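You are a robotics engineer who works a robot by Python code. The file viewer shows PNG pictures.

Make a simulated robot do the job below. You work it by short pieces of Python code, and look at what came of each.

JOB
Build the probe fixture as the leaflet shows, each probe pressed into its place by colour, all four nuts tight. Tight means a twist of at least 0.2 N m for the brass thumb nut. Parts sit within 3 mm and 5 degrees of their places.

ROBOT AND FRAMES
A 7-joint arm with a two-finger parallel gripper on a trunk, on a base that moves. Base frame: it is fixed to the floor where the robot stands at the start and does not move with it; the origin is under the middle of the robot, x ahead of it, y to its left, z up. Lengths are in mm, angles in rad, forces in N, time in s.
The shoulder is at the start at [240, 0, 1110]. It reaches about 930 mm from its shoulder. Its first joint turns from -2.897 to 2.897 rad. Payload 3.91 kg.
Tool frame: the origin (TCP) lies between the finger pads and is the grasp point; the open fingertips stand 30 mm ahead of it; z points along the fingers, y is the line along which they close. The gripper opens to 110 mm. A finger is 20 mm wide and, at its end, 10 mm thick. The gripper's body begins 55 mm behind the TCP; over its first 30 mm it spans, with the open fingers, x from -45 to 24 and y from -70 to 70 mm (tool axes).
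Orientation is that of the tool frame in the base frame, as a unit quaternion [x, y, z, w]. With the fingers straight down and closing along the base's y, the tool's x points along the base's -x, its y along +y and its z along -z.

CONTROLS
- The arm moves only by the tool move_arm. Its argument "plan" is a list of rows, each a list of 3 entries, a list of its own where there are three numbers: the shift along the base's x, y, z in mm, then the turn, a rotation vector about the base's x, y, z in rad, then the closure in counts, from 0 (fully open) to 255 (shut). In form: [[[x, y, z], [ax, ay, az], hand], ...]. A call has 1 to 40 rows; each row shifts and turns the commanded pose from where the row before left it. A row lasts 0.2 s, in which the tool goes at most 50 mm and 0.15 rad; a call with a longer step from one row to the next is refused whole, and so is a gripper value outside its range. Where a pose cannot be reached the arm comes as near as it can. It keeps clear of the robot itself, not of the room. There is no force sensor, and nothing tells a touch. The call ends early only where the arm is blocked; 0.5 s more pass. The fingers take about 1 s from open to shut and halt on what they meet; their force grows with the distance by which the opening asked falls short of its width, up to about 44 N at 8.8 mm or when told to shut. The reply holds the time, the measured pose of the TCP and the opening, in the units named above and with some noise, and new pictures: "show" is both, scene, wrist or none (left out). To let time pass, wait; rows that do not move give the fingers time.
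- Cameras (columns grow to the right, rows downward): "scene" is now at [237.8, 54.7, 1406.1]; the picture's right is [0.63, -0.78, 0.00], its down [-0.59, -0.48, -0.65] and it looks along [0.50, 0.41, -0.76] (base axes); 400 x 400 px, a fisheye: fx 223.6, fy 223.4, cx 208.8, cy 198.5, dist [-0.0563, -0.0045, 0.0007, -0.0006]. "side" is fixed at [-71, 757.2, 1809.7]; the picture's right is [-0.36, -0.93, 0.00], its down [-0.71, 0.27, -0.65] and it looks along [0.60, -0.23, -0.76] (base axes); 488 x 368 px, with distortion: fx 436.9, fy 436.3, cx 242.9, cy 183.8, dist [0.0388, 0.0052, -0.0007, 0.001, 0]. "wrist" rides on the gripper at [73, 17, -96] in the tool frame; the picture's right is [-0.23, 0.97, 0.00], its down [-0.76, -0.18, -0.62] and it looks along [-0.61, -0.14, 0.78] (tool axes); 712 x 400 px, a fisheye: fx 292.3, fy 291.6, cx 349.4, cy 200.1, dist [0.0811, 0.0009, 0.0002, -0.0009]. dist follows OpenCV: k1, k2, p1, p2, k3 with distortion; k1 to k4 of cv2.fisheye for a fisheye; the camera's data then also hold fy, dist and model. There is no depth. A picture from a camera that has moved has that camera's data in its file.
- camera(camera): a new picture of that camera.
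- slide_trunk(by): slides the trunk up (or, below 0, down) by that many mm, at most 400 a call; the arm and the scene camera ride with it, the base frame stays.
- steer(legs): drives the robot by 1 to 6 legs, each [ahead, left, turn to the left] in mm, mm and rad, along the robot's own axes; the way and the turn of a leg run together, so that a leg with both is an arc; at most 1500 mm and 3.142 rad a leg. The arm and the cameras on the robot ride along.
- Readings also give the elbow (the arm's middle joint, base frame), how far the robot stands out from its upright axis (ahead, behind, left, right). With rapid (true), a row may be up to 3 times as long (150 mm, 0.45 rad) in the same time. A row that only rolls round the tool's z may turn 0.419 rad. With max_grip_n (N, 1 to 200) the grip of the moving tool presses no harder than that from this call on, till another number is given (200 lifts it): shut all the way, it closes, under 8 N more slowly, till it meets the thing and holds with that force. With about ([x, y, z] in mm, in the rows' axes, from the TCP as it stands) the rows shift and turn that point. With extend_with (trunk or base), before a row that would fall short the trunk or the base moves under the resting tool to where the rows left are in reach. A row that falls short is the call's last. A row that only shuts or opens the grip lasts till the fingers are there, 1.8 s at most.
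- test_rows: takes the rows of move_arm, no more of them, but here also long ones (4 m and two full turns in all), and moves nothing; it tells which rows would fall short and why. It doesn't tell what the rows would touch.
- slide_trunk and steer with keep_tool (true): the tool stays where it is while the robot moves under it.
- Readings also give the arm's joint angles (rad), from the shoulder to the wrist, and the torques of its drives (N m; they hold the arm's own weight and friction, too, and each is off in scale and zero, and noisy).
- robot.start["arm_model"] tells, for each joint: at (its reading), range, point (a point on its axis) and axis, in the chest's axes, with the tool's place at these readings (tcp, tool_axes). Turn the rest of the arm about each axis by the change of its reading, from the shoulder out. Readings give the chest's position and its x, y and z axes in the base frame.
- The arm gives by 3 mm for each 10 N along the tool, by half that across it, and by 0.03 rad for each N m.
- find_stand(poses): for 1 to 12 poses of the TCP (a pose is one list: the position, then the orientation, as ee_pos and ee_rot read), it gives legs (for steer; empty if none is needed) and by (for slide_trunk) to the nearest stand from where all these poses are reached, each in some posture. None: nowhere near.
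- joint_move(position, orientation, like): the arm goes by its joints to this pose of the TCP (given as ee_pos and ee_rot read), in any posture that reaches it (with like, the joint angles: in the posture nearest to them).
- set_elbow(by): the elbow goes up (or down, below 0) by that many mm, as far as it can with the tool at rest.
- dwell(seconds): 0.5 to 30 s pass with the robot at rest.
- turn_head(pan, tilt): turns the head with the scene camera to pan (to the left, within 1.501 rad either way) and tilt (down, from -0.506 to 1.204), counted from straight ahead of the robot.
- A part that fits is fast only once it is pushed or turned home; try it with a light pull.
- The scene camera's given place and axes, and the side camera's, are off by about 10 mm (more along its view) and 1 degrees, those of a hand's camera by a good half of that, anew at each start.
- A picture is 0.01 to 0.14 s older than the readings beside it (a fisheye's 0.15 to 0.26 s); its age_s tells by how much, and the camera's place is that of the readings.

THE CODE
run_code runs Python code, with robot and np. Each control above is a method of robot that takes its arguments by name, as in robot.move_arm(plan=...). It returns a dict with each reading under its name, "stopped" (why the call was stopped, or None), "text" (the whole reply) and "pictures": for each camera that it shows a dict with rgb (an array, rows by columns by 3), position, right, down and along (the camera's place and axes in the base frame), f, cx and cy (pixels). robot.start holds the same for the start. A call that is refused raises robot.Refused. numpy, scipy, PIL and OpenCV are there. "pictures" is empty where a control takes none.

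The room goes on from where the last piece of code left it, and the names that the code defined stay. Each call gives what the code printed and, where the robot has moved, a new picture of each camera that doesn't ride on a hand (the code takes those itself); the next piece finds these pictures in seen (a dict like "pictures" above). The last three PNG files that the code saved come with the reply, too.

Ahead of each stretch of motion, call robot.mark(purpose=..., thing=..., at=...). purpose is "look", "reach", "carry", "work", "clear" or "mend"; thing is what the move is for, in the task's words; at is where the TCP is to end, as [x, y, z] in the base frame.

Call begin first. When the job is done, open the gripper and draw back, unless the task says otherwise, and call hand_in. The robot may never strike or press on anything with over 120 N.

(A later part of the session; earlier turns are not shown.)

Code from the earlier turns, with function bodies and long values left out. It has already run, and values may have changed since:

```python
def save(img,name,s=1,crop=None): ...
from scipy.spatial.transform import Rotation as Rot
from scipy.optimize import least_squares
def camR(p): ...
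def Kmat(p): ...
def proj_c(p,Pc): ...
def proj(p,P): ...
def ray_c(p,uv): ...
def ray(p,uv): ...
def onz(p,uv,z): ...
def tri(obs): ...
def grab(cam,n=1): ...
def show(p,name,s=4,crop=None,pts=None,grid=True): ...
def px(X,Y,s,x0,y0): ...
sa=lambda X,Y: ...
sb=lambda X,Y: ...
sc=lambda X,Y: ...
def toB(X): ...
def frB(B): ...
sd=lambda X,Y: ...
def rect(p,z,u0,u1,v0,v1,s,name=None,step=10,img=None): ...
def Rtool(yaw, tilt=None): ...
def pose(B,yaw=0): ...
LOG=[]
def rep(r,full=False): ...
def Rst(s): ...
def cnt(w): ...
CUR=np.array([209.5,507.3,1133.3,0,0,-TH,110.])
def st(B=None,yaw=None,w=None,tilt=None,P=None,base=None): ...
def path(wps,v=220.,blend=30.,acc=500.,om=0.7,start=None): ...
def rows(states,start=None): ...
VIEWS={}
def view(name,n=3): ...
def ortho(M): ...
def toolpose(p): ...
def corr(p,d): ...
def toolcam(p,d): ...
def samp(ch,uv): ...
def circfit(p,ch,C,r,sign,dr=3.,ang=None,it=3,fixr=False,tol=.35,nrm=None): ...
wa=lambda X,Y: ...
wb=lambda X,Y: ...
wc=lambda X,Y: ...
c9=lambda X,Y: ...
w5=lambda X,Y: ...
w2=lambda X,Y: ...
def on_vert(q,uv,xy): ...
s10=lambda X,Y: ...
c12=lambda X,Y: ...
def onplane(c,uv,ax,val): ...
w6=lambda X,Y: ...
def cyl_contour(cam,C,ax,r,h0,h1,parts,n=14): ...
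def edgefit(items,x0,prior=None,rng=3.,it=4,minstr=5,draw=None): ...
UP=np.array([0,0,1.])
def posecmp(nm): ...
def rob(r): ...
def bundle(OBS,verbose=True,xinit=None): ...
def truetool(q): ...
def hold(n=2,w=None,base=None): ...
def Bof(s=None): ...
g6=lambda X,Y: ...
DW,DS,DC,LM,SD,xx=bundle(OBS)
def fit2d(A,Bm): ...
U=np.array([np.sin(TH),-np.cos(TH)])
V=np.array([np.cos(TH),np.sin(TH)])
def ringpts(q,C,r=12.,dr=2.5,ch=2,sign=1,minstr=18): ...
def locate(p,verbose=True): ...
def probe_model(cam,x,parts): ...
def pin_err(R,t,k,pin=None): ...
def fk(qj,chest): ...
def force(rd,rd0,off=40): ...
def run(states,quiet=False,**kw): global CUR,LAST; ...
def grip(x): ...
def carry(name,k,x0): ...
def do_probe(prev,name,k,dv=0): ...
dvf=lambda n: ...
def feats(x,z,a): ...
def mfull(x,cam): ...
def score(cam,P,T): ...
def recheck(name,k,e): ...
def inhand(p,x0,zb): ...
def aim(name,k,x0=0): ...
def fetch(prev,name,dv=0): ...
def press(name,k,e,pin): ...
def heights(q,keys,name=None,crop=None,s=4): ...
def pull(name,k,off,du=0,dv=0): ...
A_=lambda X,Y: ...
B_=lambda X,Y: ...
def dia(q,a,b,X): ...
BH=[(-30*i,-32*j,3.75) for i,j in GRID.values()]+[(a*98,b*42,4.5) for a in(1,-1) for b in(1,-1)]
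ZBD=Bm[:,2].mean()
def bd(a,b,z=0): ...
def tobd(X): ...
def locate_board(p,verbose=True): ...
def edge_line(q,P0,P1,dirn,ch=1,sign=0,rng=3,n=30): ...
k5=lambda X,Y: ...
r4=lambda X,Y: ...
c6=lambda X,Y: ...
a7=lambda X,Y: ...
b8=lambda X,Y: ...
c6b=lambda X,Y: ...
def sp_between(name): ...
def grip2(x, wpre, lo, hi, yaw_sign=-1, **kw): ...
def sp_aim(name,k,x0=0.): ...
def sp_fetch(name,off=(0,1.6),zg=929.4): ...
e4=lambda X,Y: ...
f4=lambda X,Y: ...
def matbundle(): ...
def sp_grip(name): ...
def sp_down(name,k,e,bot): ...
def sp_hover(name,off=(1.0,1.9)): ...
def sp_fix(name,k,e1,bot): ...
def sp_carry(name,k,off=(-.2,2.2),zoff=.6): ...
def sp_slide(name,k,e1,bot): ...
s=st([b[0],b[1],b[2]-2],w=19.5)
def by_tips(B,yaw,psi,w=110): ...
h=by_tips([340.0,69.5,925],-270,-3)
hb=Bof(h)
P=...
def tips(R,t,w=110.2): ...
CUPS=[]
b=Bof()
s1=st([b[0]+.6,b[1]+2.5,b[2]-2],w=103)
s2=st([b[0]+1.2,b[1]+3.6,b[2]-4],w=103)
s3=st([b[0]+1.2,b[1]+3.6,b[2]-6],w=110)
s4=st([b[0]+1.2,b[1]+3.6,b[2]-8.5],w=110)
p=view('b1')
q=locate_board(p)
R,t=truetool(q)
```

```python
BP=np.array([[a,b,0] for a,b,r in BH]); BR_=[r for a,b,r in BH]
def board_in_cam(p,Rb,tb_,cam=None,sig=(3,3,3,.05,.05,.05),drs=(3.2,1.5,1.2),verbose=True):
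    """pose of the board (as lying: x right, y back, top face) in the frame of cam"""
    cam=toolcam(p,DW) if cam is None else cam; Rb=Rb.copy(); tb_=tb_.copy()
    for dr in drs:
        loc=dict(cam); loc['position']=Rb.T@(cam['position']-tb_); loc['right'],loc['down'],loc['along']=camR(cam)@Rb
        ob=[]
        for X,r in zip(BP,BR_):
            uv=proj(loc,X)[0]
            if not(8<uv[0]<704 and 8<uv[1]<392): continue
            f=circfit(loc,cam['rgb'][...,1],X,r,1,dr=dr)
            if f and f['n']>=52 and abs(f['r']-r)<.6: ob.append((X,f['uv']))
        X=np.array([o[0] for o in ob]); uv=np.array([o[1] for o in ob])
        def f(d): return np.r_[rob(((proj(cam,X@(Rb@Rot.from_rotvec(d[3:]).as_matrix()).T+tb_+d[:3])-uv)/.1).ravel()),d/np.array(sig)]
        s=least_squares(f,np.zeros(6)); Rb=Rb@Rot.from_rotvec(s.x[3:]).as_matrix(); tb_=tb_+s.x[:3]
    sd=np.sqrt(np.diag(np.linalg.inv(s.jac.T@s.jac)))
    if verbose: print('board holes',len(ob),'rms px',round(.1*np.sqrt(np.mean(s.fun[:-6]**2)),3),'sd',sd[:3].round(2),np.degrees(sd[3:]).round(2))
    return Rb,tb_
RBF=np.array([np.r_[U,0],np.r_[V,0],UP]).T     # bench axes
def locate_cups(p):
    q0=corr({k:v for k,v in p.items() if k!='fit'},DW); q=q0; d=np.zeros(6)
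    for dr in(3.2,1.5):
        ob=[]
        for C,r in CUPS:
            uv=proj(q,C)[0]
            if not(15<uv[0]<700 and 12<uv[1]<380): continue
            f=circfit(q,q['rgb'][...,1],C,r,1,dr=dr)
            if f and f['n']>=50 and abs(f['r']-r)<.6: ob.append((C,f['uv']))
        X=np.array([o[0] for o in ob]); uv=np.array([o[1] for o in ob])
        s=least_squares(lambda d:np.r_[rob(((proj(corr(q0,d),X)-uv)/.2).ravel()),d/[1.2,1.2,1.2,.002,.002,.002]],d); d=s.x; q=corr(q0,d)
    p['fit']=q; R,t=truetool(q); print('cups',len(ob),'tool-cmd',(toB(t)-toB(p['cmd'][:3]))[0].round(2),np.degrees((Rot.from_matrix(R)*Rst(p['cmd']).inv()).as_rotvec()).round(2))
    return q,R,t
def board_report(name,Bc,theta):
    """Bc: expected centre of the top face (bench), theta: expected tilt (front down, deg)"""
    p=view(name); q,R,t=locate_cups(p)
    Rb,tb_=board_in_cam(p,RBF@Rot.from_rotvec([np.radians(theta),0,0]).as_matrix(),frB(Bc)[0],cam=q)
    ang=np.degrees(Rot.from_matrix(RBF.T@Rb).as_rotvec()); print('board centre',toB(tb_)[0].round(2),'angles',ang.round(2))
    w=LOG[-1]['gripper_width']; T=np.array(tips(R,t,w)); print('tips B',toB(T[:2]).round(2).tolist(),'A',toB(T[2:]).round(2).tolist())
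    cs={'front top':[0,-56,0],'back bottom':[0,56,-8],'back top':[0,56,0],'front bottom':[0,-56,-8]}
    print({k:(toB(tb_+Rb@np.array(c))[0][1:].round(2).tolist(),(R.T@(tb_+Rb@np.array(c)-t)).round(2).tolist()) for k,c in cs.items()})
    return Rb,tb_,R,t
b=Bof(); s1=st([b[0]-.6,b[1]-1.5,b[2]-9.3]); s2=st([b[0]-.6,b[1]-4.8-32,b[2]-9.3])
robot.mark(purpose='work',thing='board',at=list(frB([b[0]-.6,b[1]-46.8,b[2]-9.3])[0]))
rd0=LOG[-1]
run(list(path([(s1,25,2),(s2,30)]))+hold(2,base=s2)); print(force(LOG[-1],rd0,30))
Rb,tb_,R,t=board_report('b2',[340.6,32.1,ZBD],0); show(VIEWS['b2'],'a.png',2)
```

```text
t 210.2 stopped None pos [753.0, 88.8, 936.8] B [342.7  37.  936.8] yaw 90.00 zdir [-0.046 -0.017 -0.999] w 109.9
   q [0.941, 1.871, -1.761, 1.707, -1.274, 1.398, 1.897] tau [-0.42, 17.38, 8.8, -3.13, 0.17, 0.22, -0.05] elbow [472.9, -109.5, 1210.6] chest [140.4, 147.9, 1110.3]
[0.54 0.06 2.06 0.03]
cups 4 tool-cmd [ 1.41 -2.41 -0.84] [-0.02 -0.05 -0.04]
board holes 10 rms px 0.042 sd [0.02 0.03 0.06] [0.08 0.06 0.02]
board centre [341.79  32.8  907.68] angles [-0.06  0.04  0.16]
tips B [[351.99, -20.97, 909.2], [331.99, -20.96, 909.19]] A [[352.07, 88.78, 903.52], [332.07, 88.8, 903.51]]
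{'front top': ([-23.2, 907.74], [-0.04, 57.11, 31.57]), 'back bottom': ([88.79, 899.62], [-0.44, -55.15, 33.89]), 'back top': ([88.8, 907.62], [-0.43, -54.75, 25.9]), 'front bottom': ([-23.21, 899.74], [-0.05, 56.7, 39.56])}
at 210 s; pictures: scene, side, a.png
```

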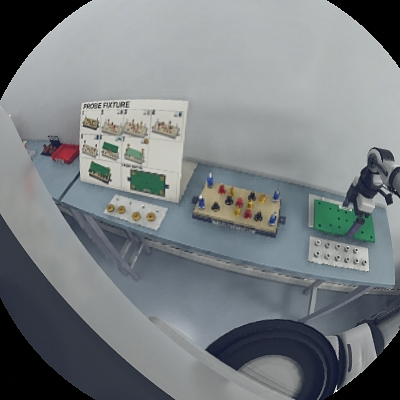

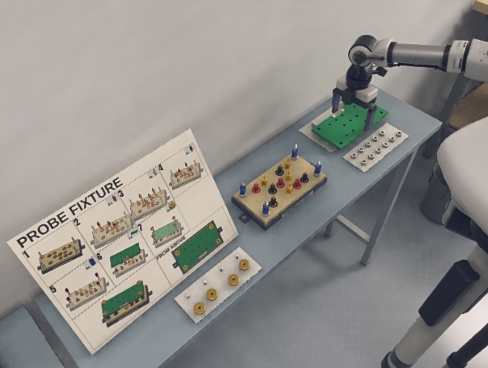

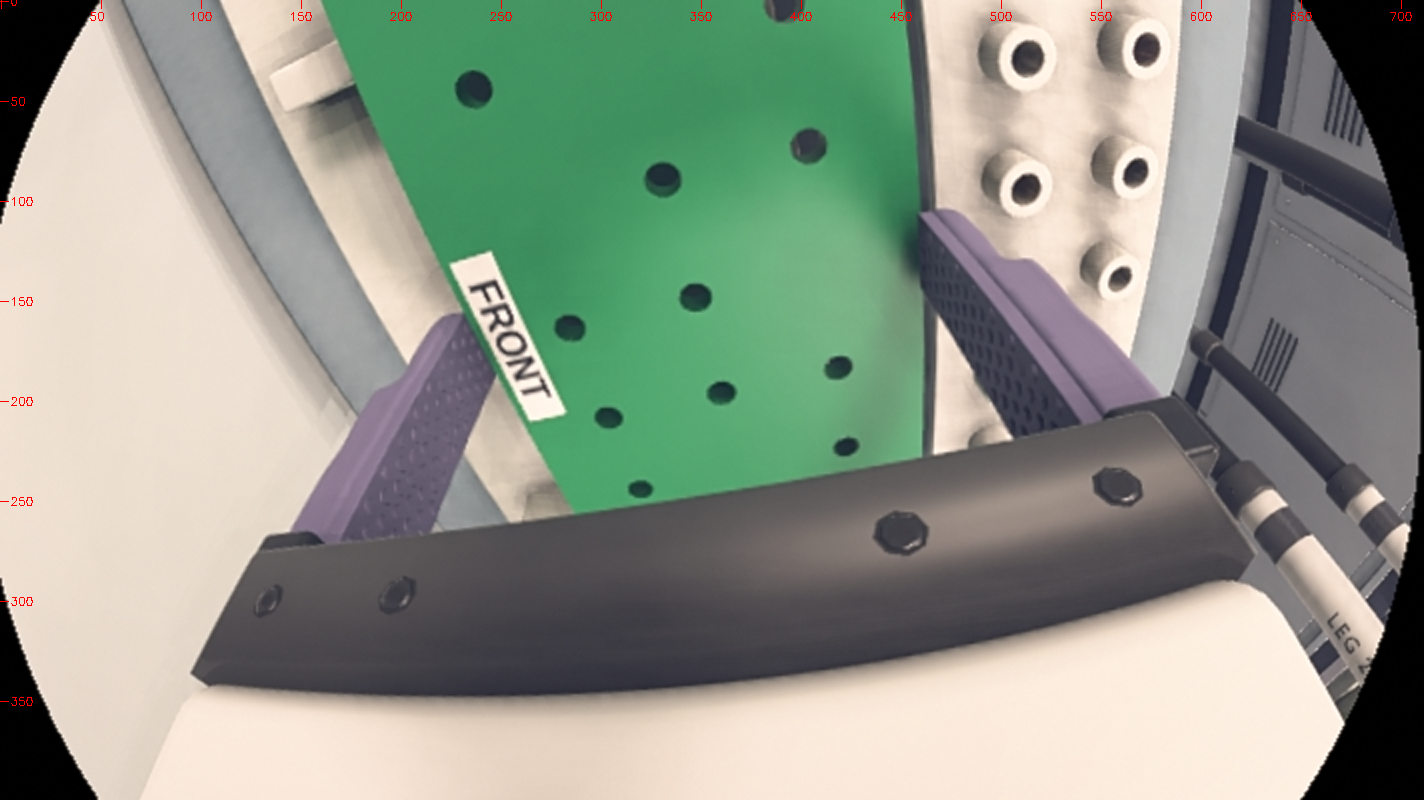

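```python
import inspect
print(CUR, Bof(CUR))
```

```text
[753.005  91.089 937.159  -0.019   0.049  -4.712 110.   ] [340.6    37.87  937.159]
at 210 s; pictures: none, as the robot has not moved
```

```python
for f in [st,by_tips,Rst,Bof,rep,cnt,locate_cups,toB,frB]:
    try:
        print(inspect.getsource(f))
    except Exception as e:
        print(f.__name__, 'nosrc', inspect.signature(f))
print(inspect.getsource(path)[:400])
Rb,tb_,R,t=board_report('bd_now',[341.8,32.8,907.7],0)
show(VIEWS['bd_now'],'w.png',2)
S=grab('side',3); show(S,'s.png',2.5)
C=grab('scene',3); show(C,'c.png',2.5)
print(LOG[-1])
```

```text
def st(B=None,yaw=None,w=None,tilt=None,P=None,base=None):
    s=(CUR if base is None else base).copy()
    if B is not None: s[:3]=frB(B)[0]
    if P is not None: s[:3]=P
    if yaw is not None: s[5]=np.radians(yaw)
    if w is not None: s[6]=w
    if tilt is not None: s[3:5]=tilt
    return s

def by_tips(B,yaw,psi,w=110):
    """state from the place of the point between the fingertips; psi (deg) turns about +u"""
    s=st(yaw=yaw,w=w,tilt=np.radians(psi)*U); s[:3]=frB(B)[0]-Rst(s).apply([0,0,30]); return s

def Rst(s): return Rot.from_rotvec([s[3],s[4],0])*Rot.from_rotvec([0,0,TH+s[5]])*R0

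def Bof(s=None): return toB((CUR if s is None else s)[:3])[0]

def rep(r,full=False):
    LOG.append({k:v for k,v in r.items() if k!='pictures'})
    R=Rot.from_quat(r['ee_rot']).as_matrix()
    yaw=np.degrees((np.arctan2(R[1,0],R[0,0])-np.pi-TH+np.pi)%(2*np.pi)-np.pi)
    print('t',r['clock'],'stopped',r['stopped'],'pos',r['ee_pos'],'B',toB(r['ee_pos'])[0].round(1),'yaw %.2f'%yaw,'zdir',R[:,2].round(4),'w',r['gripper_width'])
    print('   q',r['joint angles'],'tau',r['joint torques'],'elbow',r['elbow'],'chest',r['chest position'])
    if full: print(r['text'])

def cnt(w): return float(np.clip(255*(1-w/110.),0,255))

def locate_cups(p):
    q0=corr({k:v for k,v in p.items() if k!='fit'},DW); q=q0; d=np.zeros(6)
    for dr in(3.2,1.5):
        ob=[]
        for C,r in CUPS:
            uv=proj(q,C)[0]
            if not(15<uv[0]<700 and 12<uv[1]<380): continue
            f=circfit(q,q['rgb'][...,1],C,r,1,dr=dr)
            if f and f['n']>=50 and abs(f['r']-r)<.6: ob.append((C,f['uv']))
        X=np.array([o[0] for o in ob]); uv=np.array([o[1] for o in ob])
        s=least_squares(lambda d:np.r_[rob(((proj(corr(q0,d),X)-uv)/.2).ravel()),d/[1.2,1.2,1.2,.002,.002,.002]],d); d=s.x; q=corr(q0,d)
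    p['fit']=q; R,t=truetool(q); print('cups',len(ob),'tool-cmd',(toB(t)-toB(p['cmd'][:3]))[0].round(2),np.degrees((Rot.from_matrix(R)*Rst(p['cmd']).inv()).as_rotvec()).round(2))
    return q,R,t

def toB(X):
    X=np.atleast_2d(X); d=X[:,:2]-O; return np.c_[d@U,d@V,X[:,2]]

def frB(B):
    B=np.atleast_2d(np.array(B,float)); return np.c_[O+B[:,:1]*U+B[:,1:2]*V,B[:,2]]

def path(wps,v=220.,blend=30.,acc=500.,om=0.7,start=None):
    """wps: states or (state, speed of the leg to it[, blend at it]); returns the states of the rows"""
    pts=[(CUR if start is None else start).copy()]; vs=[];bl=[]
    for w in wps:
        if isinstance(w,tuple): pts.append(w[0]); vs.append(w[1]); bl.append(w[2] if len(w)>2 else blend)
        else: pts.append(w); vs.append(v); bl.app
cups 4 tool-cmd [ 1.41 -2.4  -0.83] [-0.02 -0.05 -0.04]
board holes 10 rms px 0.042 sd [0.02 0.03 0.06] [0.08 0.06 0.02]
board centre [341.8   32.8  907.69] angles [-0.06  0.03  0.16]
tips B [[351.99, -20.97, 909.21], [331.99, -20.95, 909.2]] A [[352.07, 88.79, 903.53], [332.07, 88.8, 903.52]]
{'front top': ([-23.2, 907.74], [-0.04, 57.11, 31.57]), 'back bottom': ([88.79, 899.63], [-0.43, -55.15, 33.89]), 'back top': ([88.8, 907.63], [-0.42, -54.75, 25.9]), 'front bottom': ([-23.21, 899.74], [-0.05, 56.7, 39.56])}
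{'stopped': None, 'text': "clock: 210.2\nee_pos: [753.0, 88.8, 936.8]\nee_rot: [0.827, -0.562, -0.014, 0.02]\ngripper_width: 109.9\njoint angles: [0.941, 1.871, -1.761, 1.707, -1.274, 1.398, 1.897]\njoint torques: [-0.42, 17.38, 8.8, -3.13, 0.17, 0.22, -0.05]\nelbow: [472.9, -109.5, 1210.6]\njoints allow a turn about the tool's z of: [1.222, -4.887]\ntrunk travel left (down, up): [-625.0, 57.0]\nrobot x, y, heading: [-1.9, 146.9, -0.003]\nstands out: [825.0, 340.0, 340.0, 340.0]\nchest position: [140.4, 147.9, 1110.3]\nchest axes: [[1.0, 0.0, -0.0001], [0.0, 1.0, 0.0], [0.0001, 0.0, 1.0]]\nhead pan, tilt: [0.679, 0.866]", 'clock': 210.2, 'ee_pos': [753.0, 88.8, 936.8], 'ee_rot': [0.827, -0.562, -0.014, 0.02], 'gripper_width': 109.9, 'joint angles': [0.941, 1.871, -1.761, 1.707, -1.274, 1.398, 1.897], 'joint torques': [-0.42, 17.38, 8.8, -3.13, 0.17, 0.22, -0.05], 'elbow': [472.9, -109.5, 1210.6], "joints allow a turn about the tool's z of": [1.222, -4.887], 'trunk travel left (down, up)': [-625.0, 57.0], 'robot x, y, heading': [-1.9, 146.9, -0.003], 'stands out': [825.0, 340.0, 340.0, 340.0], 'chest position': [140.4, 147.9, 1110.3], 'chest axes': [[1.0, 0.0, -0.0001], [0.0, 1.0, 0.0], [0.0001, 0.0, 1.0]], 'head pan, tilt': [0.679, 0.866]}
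at 210 s; pictures: w.png, s.png, c.png
```

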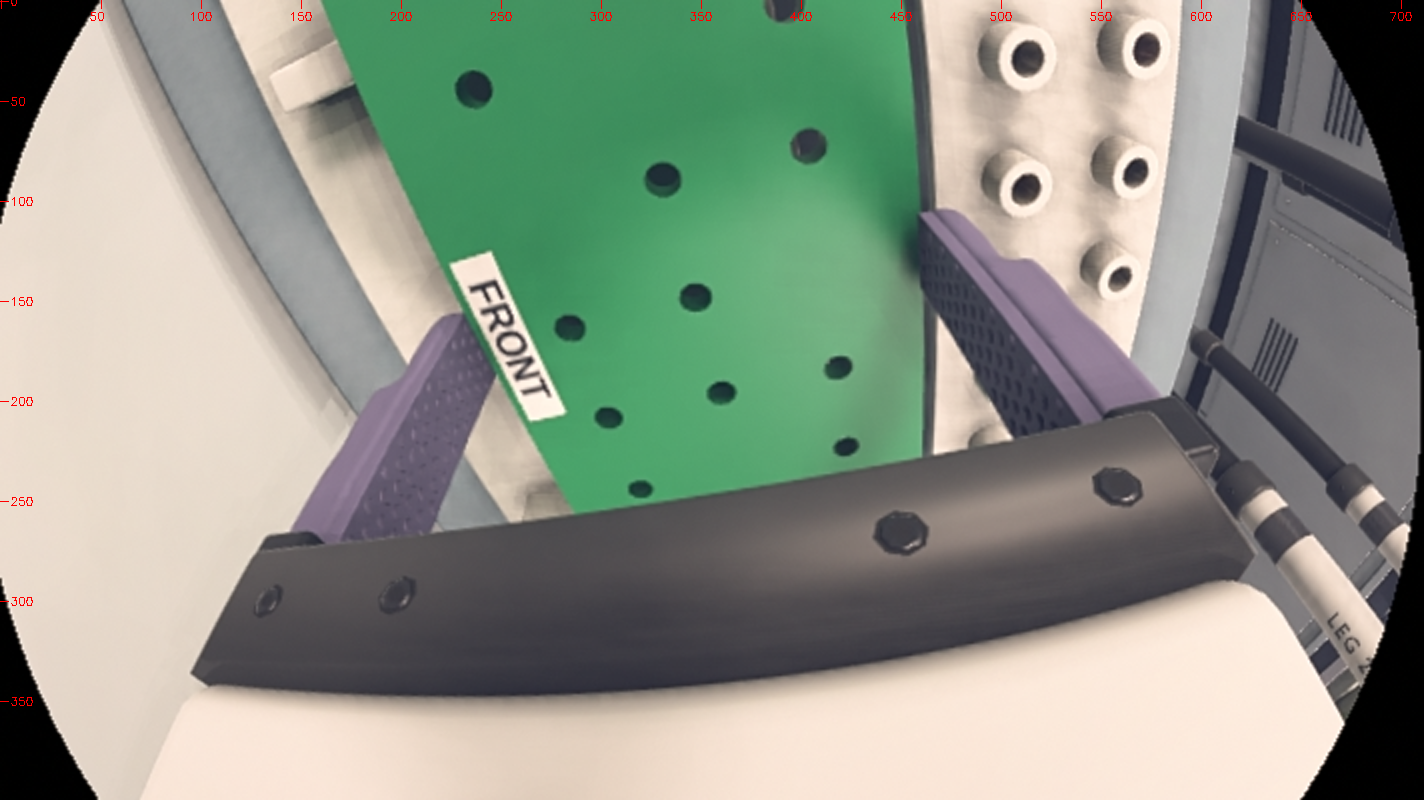

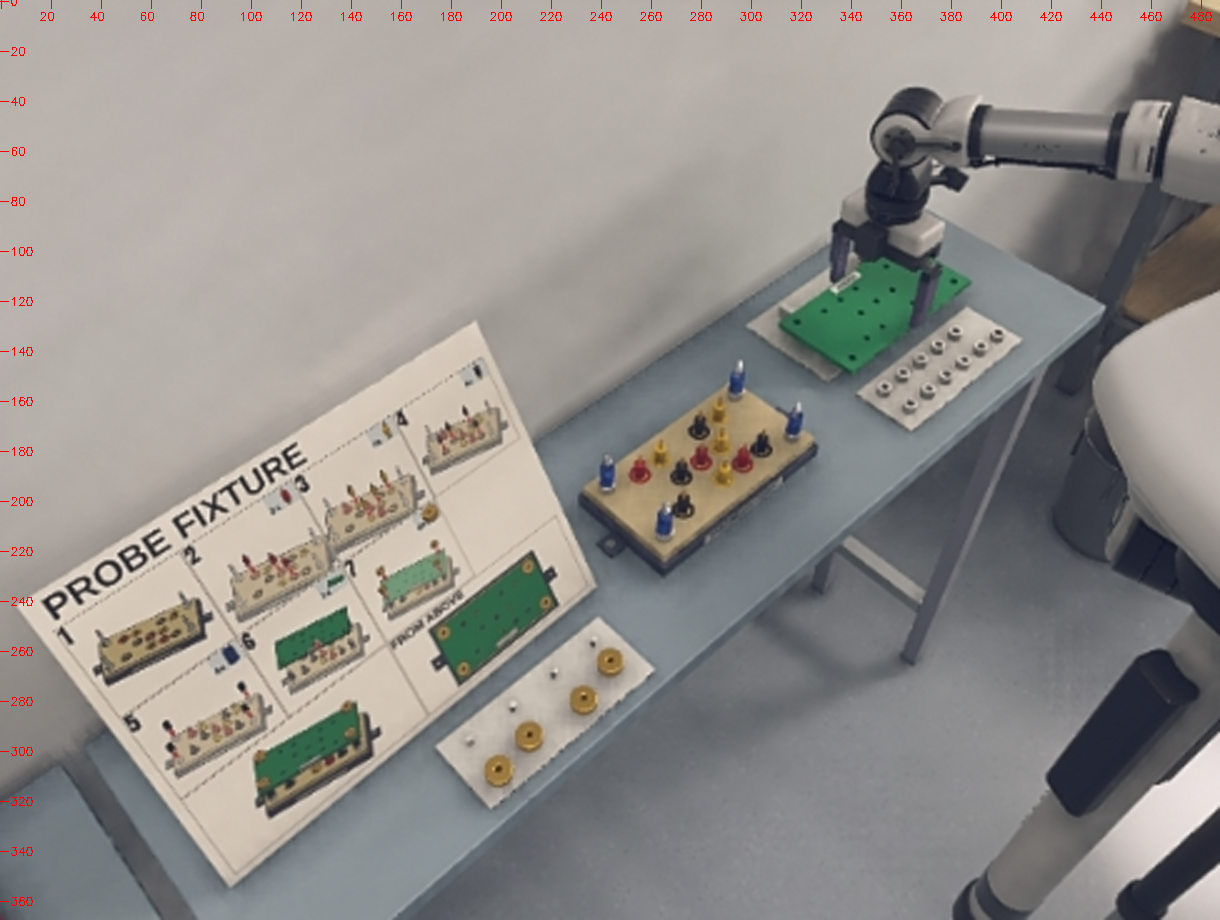

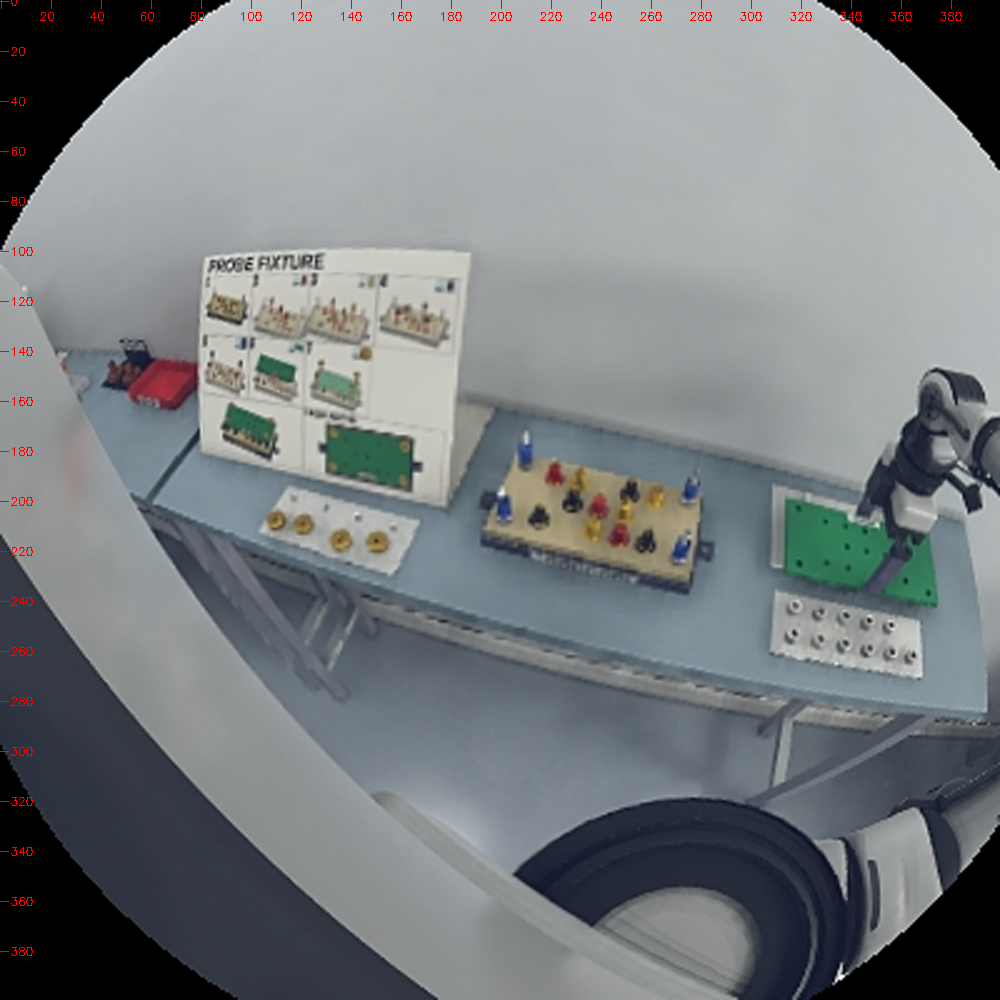

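```python
b=Bof(); tgt=b+[0,-10.7,0]
robot.mark(purpose='work',thing='board',at=[float(x) for x in frB(tgt)[0].round(1)])
s1=st(B=tgt)
run(list(path([s1],v=20,acc=100))+hold(2,base=s1))
Rb,tb_,R,t=board_report('bd_p2',[341.8,22.1,907.7],0)
show(VIEWS['bd_p2'],'w.png',2)
```

```text
t 211.5 stopped None pos [743.3, 86.6, 937.4] B [341.2  27.2 937.4] yaw 90.00 zdir [-0.046 -0.017 -0.999] w 109.9
   q [0.969, 1.878, -1.756, 1.749, -1.274, 1.389, 1.909] tau [0.08, 17.24, 8.74, -2.74, 0.15, 0.32, -0.04] elbow [462.9, -114.6, 1215.5] chest [140.4, 147.9, 1110.3]
cups 4 tool-cmd [-0.26 -2.06 -0.61] [-0.01 -0.04 -0.03]
board holes 10 rms px 0.053 sd [0.02 0.03 0.06] [0.08 0.06 0.03]
board centre [341.    22.44 907.93] angles [ 0.01 -0.    0.21]
tips B [[350.32, -31.33, 909.44], [330.32, -31.32, 909.43]] A [[350.38, 78.42, 903.75], [330.38, 78.43, 903.74]]
{'front top': ([-33.56, 907.91], [0.89, 57.11, 31.64]), 'back bottom': ([78.44, 899.94], [0.4, -55.16, 33.8]), 'back top': ([78.44, 907.94], [0.41, -54.74, 25.81]), 'front bottom': ([-33.56, 899.91], [0.89, 56.69, 39.63])}
at 212 s; pictures: scene, side, w.png
```

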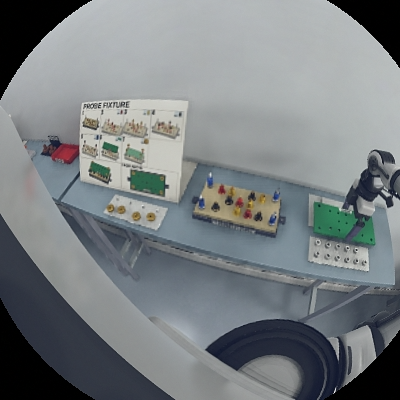

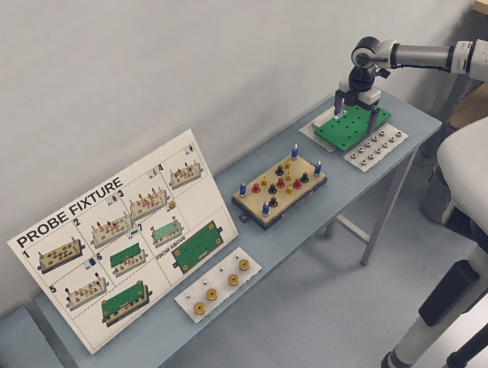

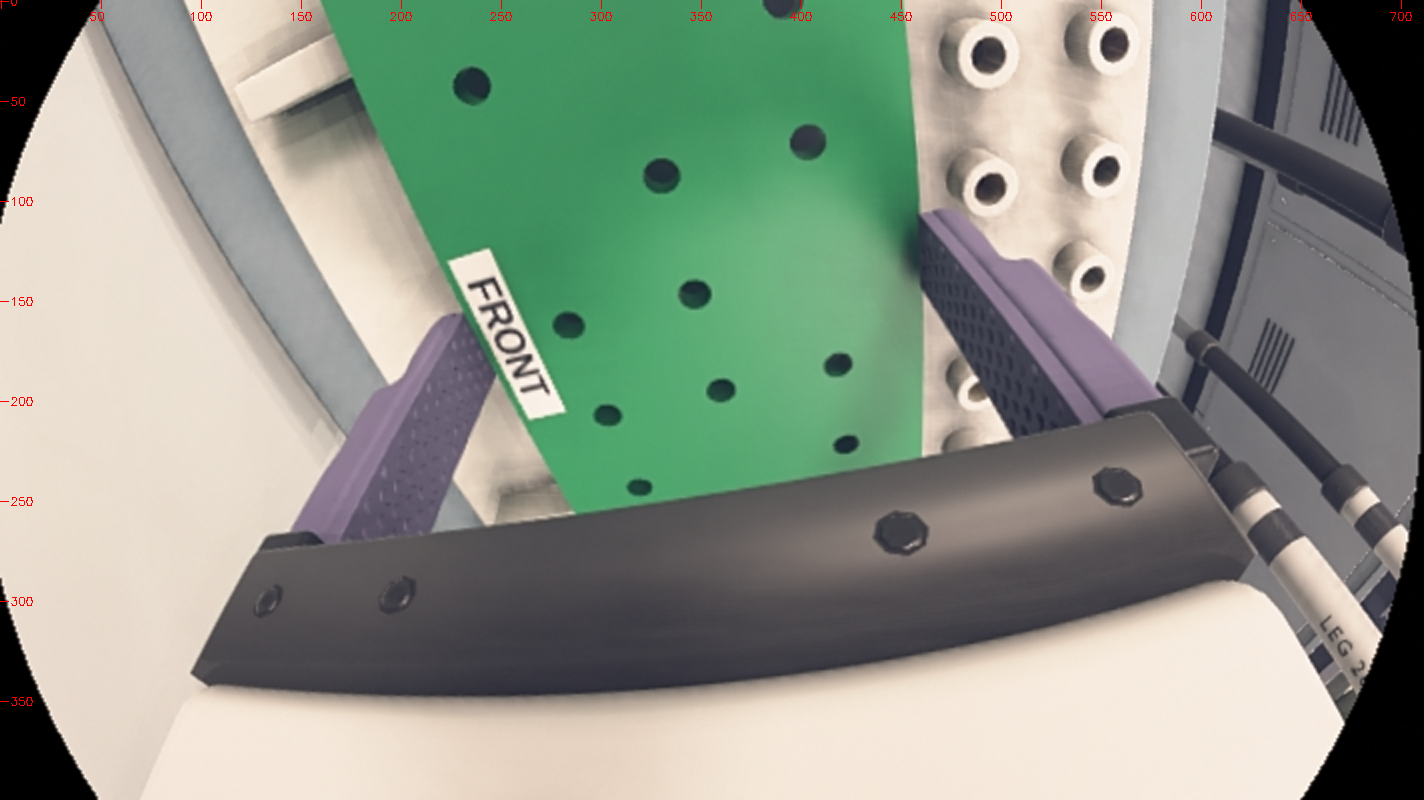

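```python
print(toB(CUR[:3]+Rst(CUR).apply([0,0,30])))
s1=by_tips([340.6,26.2,906.6],-270,-2.0); s2=by_tips([340.6,26.1,903.5],-270,0); s3=by_tips([340.6,26.0,892.6],-270,0)
robot.mark(purpose='work',thing='board',at=[float(x) for x in s3[:3].round(1)])
P=path([(s1,10,2),(s2,12,3),(s3,12)],acc=80,om=0.12); print(len(P))
run(list(P)+hold(2,base=s3))
th=np.radians(19.5); Bc=[341,15.1+7.3*np.cos(th)-8*np.sin(th),899.9+7.3*np.sin(th)+8*np.cos(th)]
show(view('bd_t1'),'w.png',2)
Rb,tb_,R,t=board_report('bd_t1',Bc,19.5)
```

```text
[[340.6  25.6 907.2]]
8
t 213.6 stopped None pos [742.0, 83.0, 920.7] B [344.1  24.7 920.7] yaw 89.84 zdir [-0.004  0.001 -1.   ] w 109.9
   q [0.997, 1.859, -1.768, 1.785, -1.319, 1.326, 1.925] tau [-0.04, 17.29, 9.13, -2.7, 0.08, 0.02, -0.02] elbow [458.2, -125.6, 1209.0] chest [140.4, 147.9, 1110.3]
cups 4 tool-cmd [ 0.87 -2.51 -0.81] [-0.09  0.22 -0.07]
board holes 9 rms px 0.065 sd [0.02 0.03 0.05] [0.07 0.06 0.02]
board centre [340.98  16.48 909.49] angles [20.22 -0.09  0.39]
tips B [[351.41, -31.6, 892.02], [331.41, -31.58, 892.02]] A [[351.54, 78.3, 891.57], [331.54, 78.32, 891.56]]
{'front top': ([-36.06, 890.13], [-0.04, 59.42, 31.9]), 'back bottom': ([71.8, 921.34], [-0.93, -48.31, 0.26]), 'back top': ([69.03, 928.84], [-0.93, -45.52, -7.24]), 'front bottom': ([-33.3, 882.63], [-0.04, 56.62, 39.4])}
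at 214 s; pictures: scene, side, w.png
```

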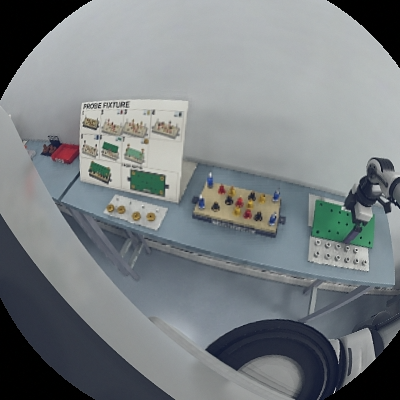

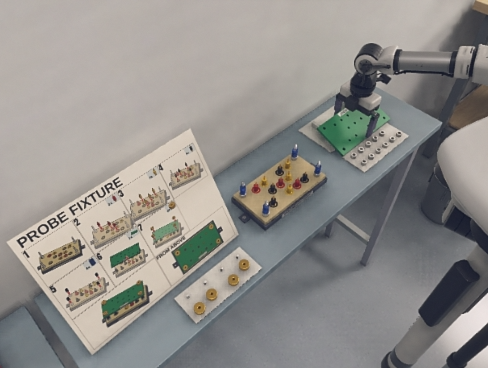

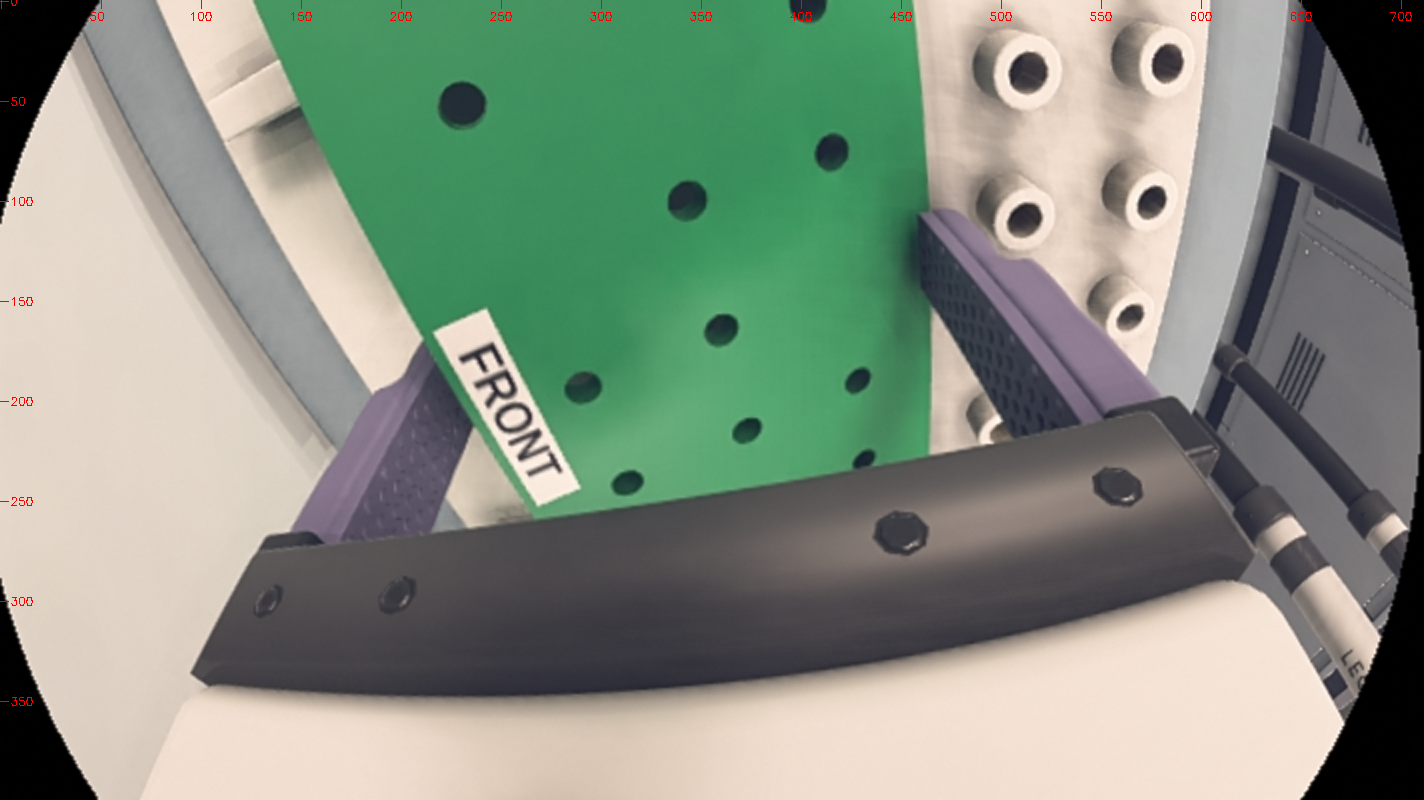

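```python
Rb,tb_,R,t=board_report('bd_t1b',[341,16.4,909.5],20.2)
p=VIEWS['bd_t1b']; q=p['fit']
pts=[tb_+Rb@np.array([x,-56,0]) for x in np.linspace(-60,110,12)]+[frB([u,-35.5,883.6])[0] for u in np.linspace(280,420,10)]+list(tips(R,t))
show(p,'w.png',5,crop=(400,0,640,240),pts=proj(q,np.array(pts)))
print([(toB(C)[0].round(1).tolist(),r) for C,r in CUPS])
```

```text
cups 4 tool-cmd [ 0.87 -2.51 -0.8 ] [-0.09  0.22 -0.06]
board holes 9 rms px 0.059 sd [0.02 0.03 0.05] [0.07 0.06 0.02]
board centre [340.97  16.49 909.49] angles [20.22 -0.08  0.39]
tips B [[351.41, -31.59, 892.02], [331.41, -31.57, 892.02]] A [[351.53, 78.3, 891.57], [331.53, 78.33, 891.57]]
{'front top': ([-36.06, 890.13], [-0.05, 59.42, 31.91]), 'back bottom': ([71.8, 921.34], [-0.93, -48.31, 0.26]), 'back top': ([69.03, 928.85], [-0.93, -45.51, -7.24]), 'front bottom': ([-33.29, 882.62], [-0.05, 56.62, 39.41])}
[([279.8, -93.6, 896.3], np.float64(4.192789071517126)), ([313.7, -57.6, 896.3], np.float64(4.341867122506746)), ([313.7, -93.6, 896.3], np.float64(4.256900390679357)), ([347.6, -57.6, 896.3], np.float64(4.39357823281185)), ([347.5, -93.6, 896.3], np.float64(4.336938831432605)), ([381.5, -57.6, 896.3], np.float64(4.400067313150448))]
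at 214 s; pictures: w.png
```

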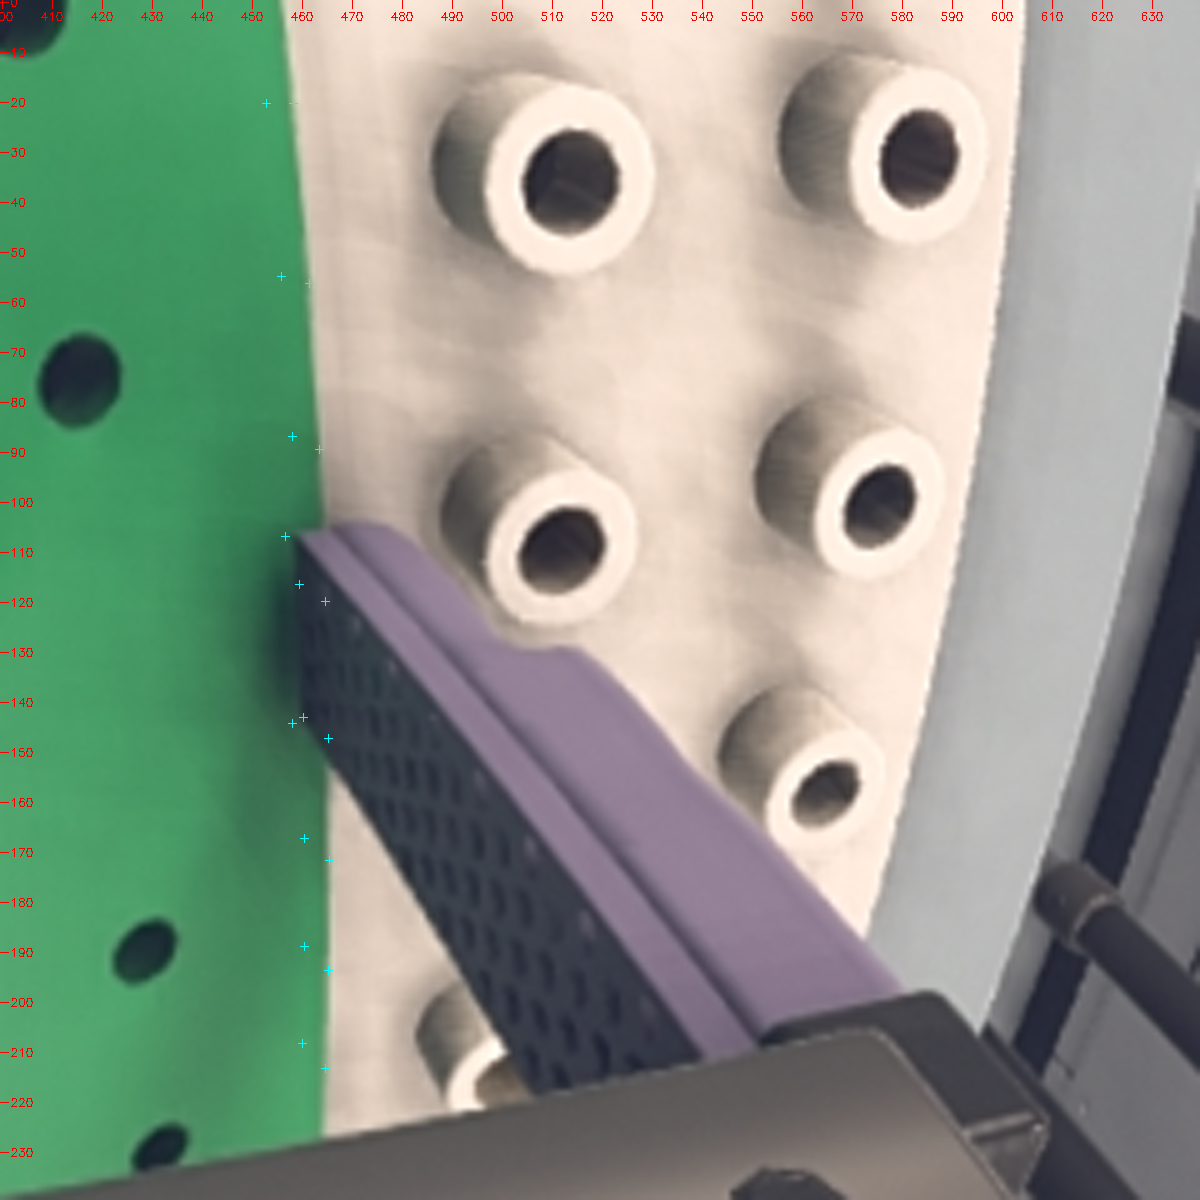

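```python
tc=toolcam(p,DW)
for uv in [(458.5,106.6),(465.5,105.5),(470,104),(478,105.5),(483,111),(498,126),(503,129),(513,129),(520,133),(537,153),(579,197)]:
    d=ray(tc,np.array([uv]))[0] if np.ndim(ray(tc,np.array([uv])))==2 else ray(tc,np.array([uv]))
    out=[]
    for x0 in(10,8):
        X=tc['position']+d*(x0-tc['position'][0])/d[0]; out.append(X.round(1).tolist())
    print(uv,out)
for uv in [(530.5,36),(526.5,108),(497,36),(496,110)]:
    print(uv,toB(onz(q,np.array([uv]),896.3)).round(1))
```

```text
(458.5, 106.6) [[10.0, 55.9, 29.9], [8.0, 57.3, 34.3]]
(465.5, 105.5) [[10.0, 59.3, 29.8], [8.0, 60.8, 34.3]]
(470, 104) [[10.0, 61.8, 30.7], [8.0, 63.4, 35.2]]
(478, 105.5) [[10.0, 64.6, 27.7], [8.0, 66.3, 32.1]]
(483, 111) [[10.0, 64.4, 21.2], [8.0, 66.1, 25.3]]
(498, 126) [[10.0, 64.7, 5.7], [8.0, 66.4, 9.3]]
(503, 129) [[10.0, 65.5, 2.7], [8.0, 67.2, 6.2]]
(513, 129) [[10.0, 69.2, 1.5], [8.0, 71.0, 4.9]]
(520, 133) [[10.0, 70.3, -2.3], [8.0, 72.2, 1.0]]
(537, 153) [[10.0, 69.5, -16.9], [8.0, 71.3, -14.1]]
(579, 197) [[10.0, 70.3, -41.0], [8.0, 72.2, -39.1]]
(530.5, 36) [[380.8 -65.6 896.3]]
(526.5, 108) [[347.3 -65.4 896.3]]
(497, 36) [[382.2 -49.9 896.3]]
(496, 110) [[348.7 -49.4 896.3]]
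at 214 s; pictures: none, as the robot has not moved
```

```python
s1=by_tips([340.4,22.6,891.3],-270,0); s2=by_tips([340.3,21.0,889.0],-270,0); s3=by_tips([340.3,21.0,886.2],-270,0)
robot.mark(purpose='reach',thing='board',at=[float(x) for x in s3[:3].round(1)])
P=path([(s1,12,1),(s2,12,1),(s3,12)],acc=80); print(len(P))
run(list(P)+hold(2,base=s3))
show(view('bd_t2'),'w.png',2)
try: Rb,tb_,R,t=board_report('bd_t2',[341,16.5,909.5],19)
except Exception as e: print('ERR',e)
```

```text
5
t 215.1 stopped None pos [737.3, 83.7, 916.3] B [341.7  20.5 916.3] yaw 89.90 zdir [-0.011 -0.005 -1.   ] w 109.9
   q [1.0, 1.857, -1.777, 1.798, -1.325, 1.323, 1.932] tau [-0.8, 15.85, 7.83, -2.66, 0.08, -0.35, -0.03] elbow [459.9, -126.0, 1205.2] chest [140.1, 147.9, 1110.4]
cups 4 tool-cmd [ 0.26 -2.03  0.66] [-0.26  0.63 -0.14]
board holes 8 rms px 0.032 sd [0.02 0.03 0.04] [0.07 0.07 0.02]
board centre [340.95  14.93 908.79] angles [22.76 -0.02 -0.07]
tips B [[350.43, -36.35, 887.52], [330.43, -36.3, 887.51]] A [[350.7, 73.54, 886.22], [330.7, 73.59, 886.22]]
{'front top': ([-36.71, 887.13], [0.45, 55.33, 30.39]), 'back bottom': ([69.67, 923.08], [0.33, -50.62, -6.81]), 'back top': ([66.57, 930.45], [0.33, -47.44, -14.15]), 'front bottom': ([-33.61, 879.75], [0.45, 52.14, 37.73])}
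at 215 s; pictures: scene, side, w.png
```

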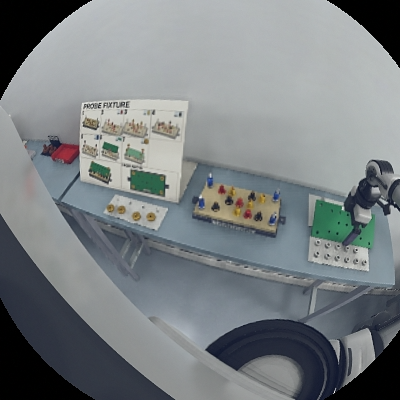

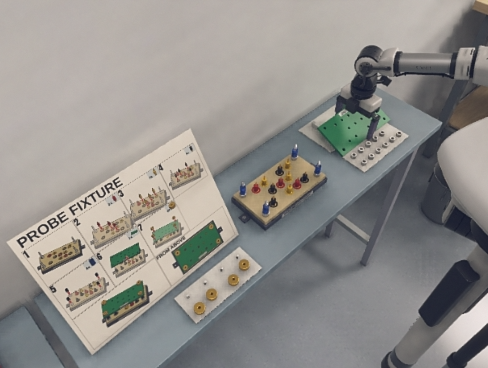

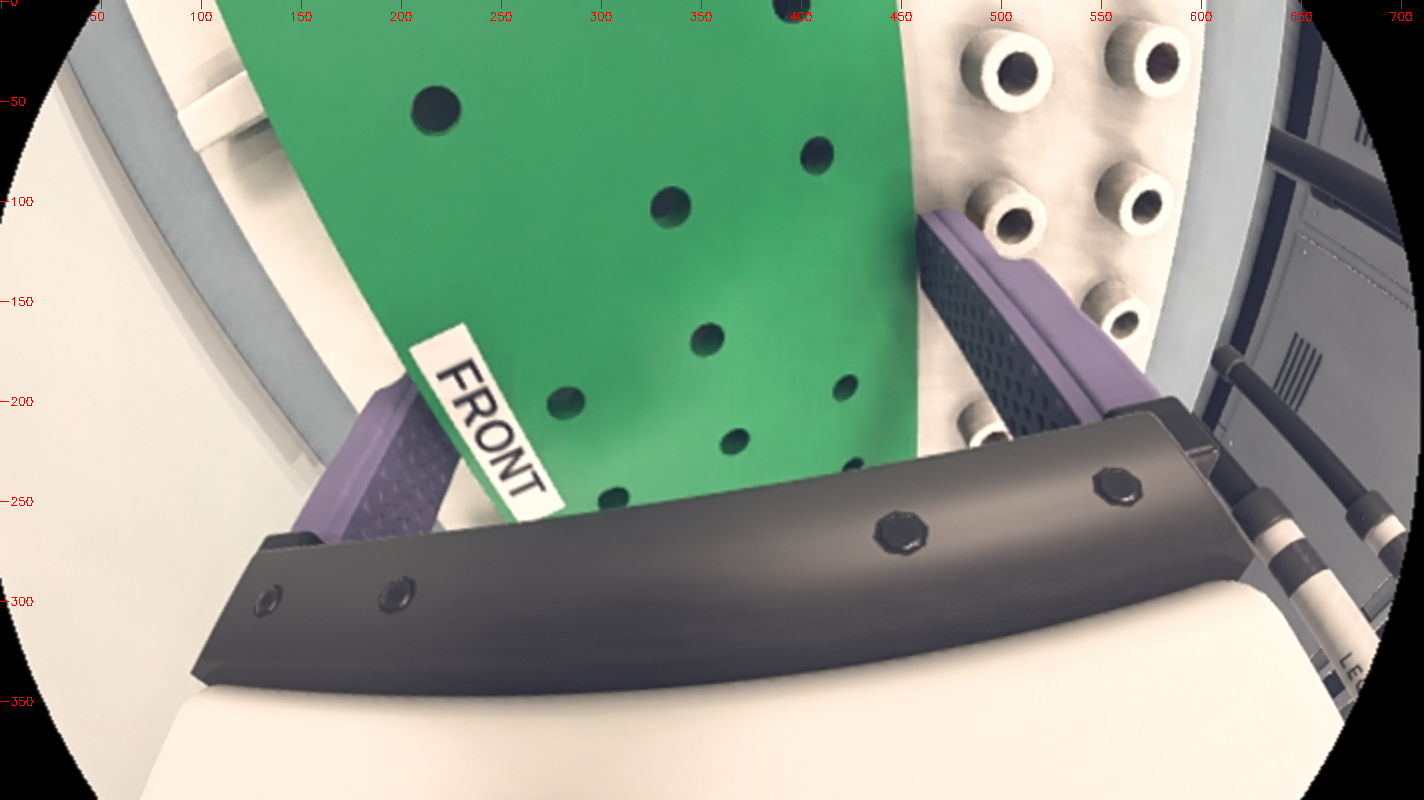

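```python
s1=by_tips([340.3,19.6,886.2],-270,0)
robot.mark(purpose='reach',thing='board',at=[float(x) for x in s1[:3].round(1)])
run([by_tips([340.3,20.2,886.4],-270,0),s1]+hold(3,base=s1))
show(view('bd_t3'),'w.png',2)
try: Rb,tb_,R,t=board_report('bd_t3',[341,15.5,909.2],19)
except Exception as e: print('ERR',e)
```

```text
t 216.2 stopped None pos [734.4, 83.2, 916.9] B [341.1  17.7 916.9] yaw 90.00 zdir [-0.004  0.001 -1.   ] w 109.9
   q [1.009, 1.855, -1.777, 1.808, -1.332, 1.314, 1.934] tau [0.41, 16.77, 9.23, -2.41, 0.01, 0.01, 0.02] elbow [456.4, -129.9, 1207.0] chest [140.4, 147.9, 1110.2]
cups 4 tool-cmd [ 0.7  -2.18 -1.21] [ 0.04  0.29 -0.19]
board holes 7 rms px 0.041 sd [0.02 0.03 0.05] [0.08 0.07 0.02]
board centre [341.05  14.95 909.09] angles [22.85  0.05 -0.12]
tips B [[350.74, -37.7, 885.21], [330.74, -37.63, 885.26]] A [[351.1, 72.2, 884.71], [331.1, 72.26, 884.77]]
{'front top': ([-36.66, 887.35], [0.17, 53.95, 27.89]), 'back bottom': ([69.66, 923.46], [-0.02, -52.21, -8.71]), 'back top': ([66.56, 930.83], [-0.03, -49.07, -16.06]), 'front bottom': ([-33.55, 879.97], [0.18, 50.81, 35.24])}
at 216 s; pictures: scene, side, w.png
```

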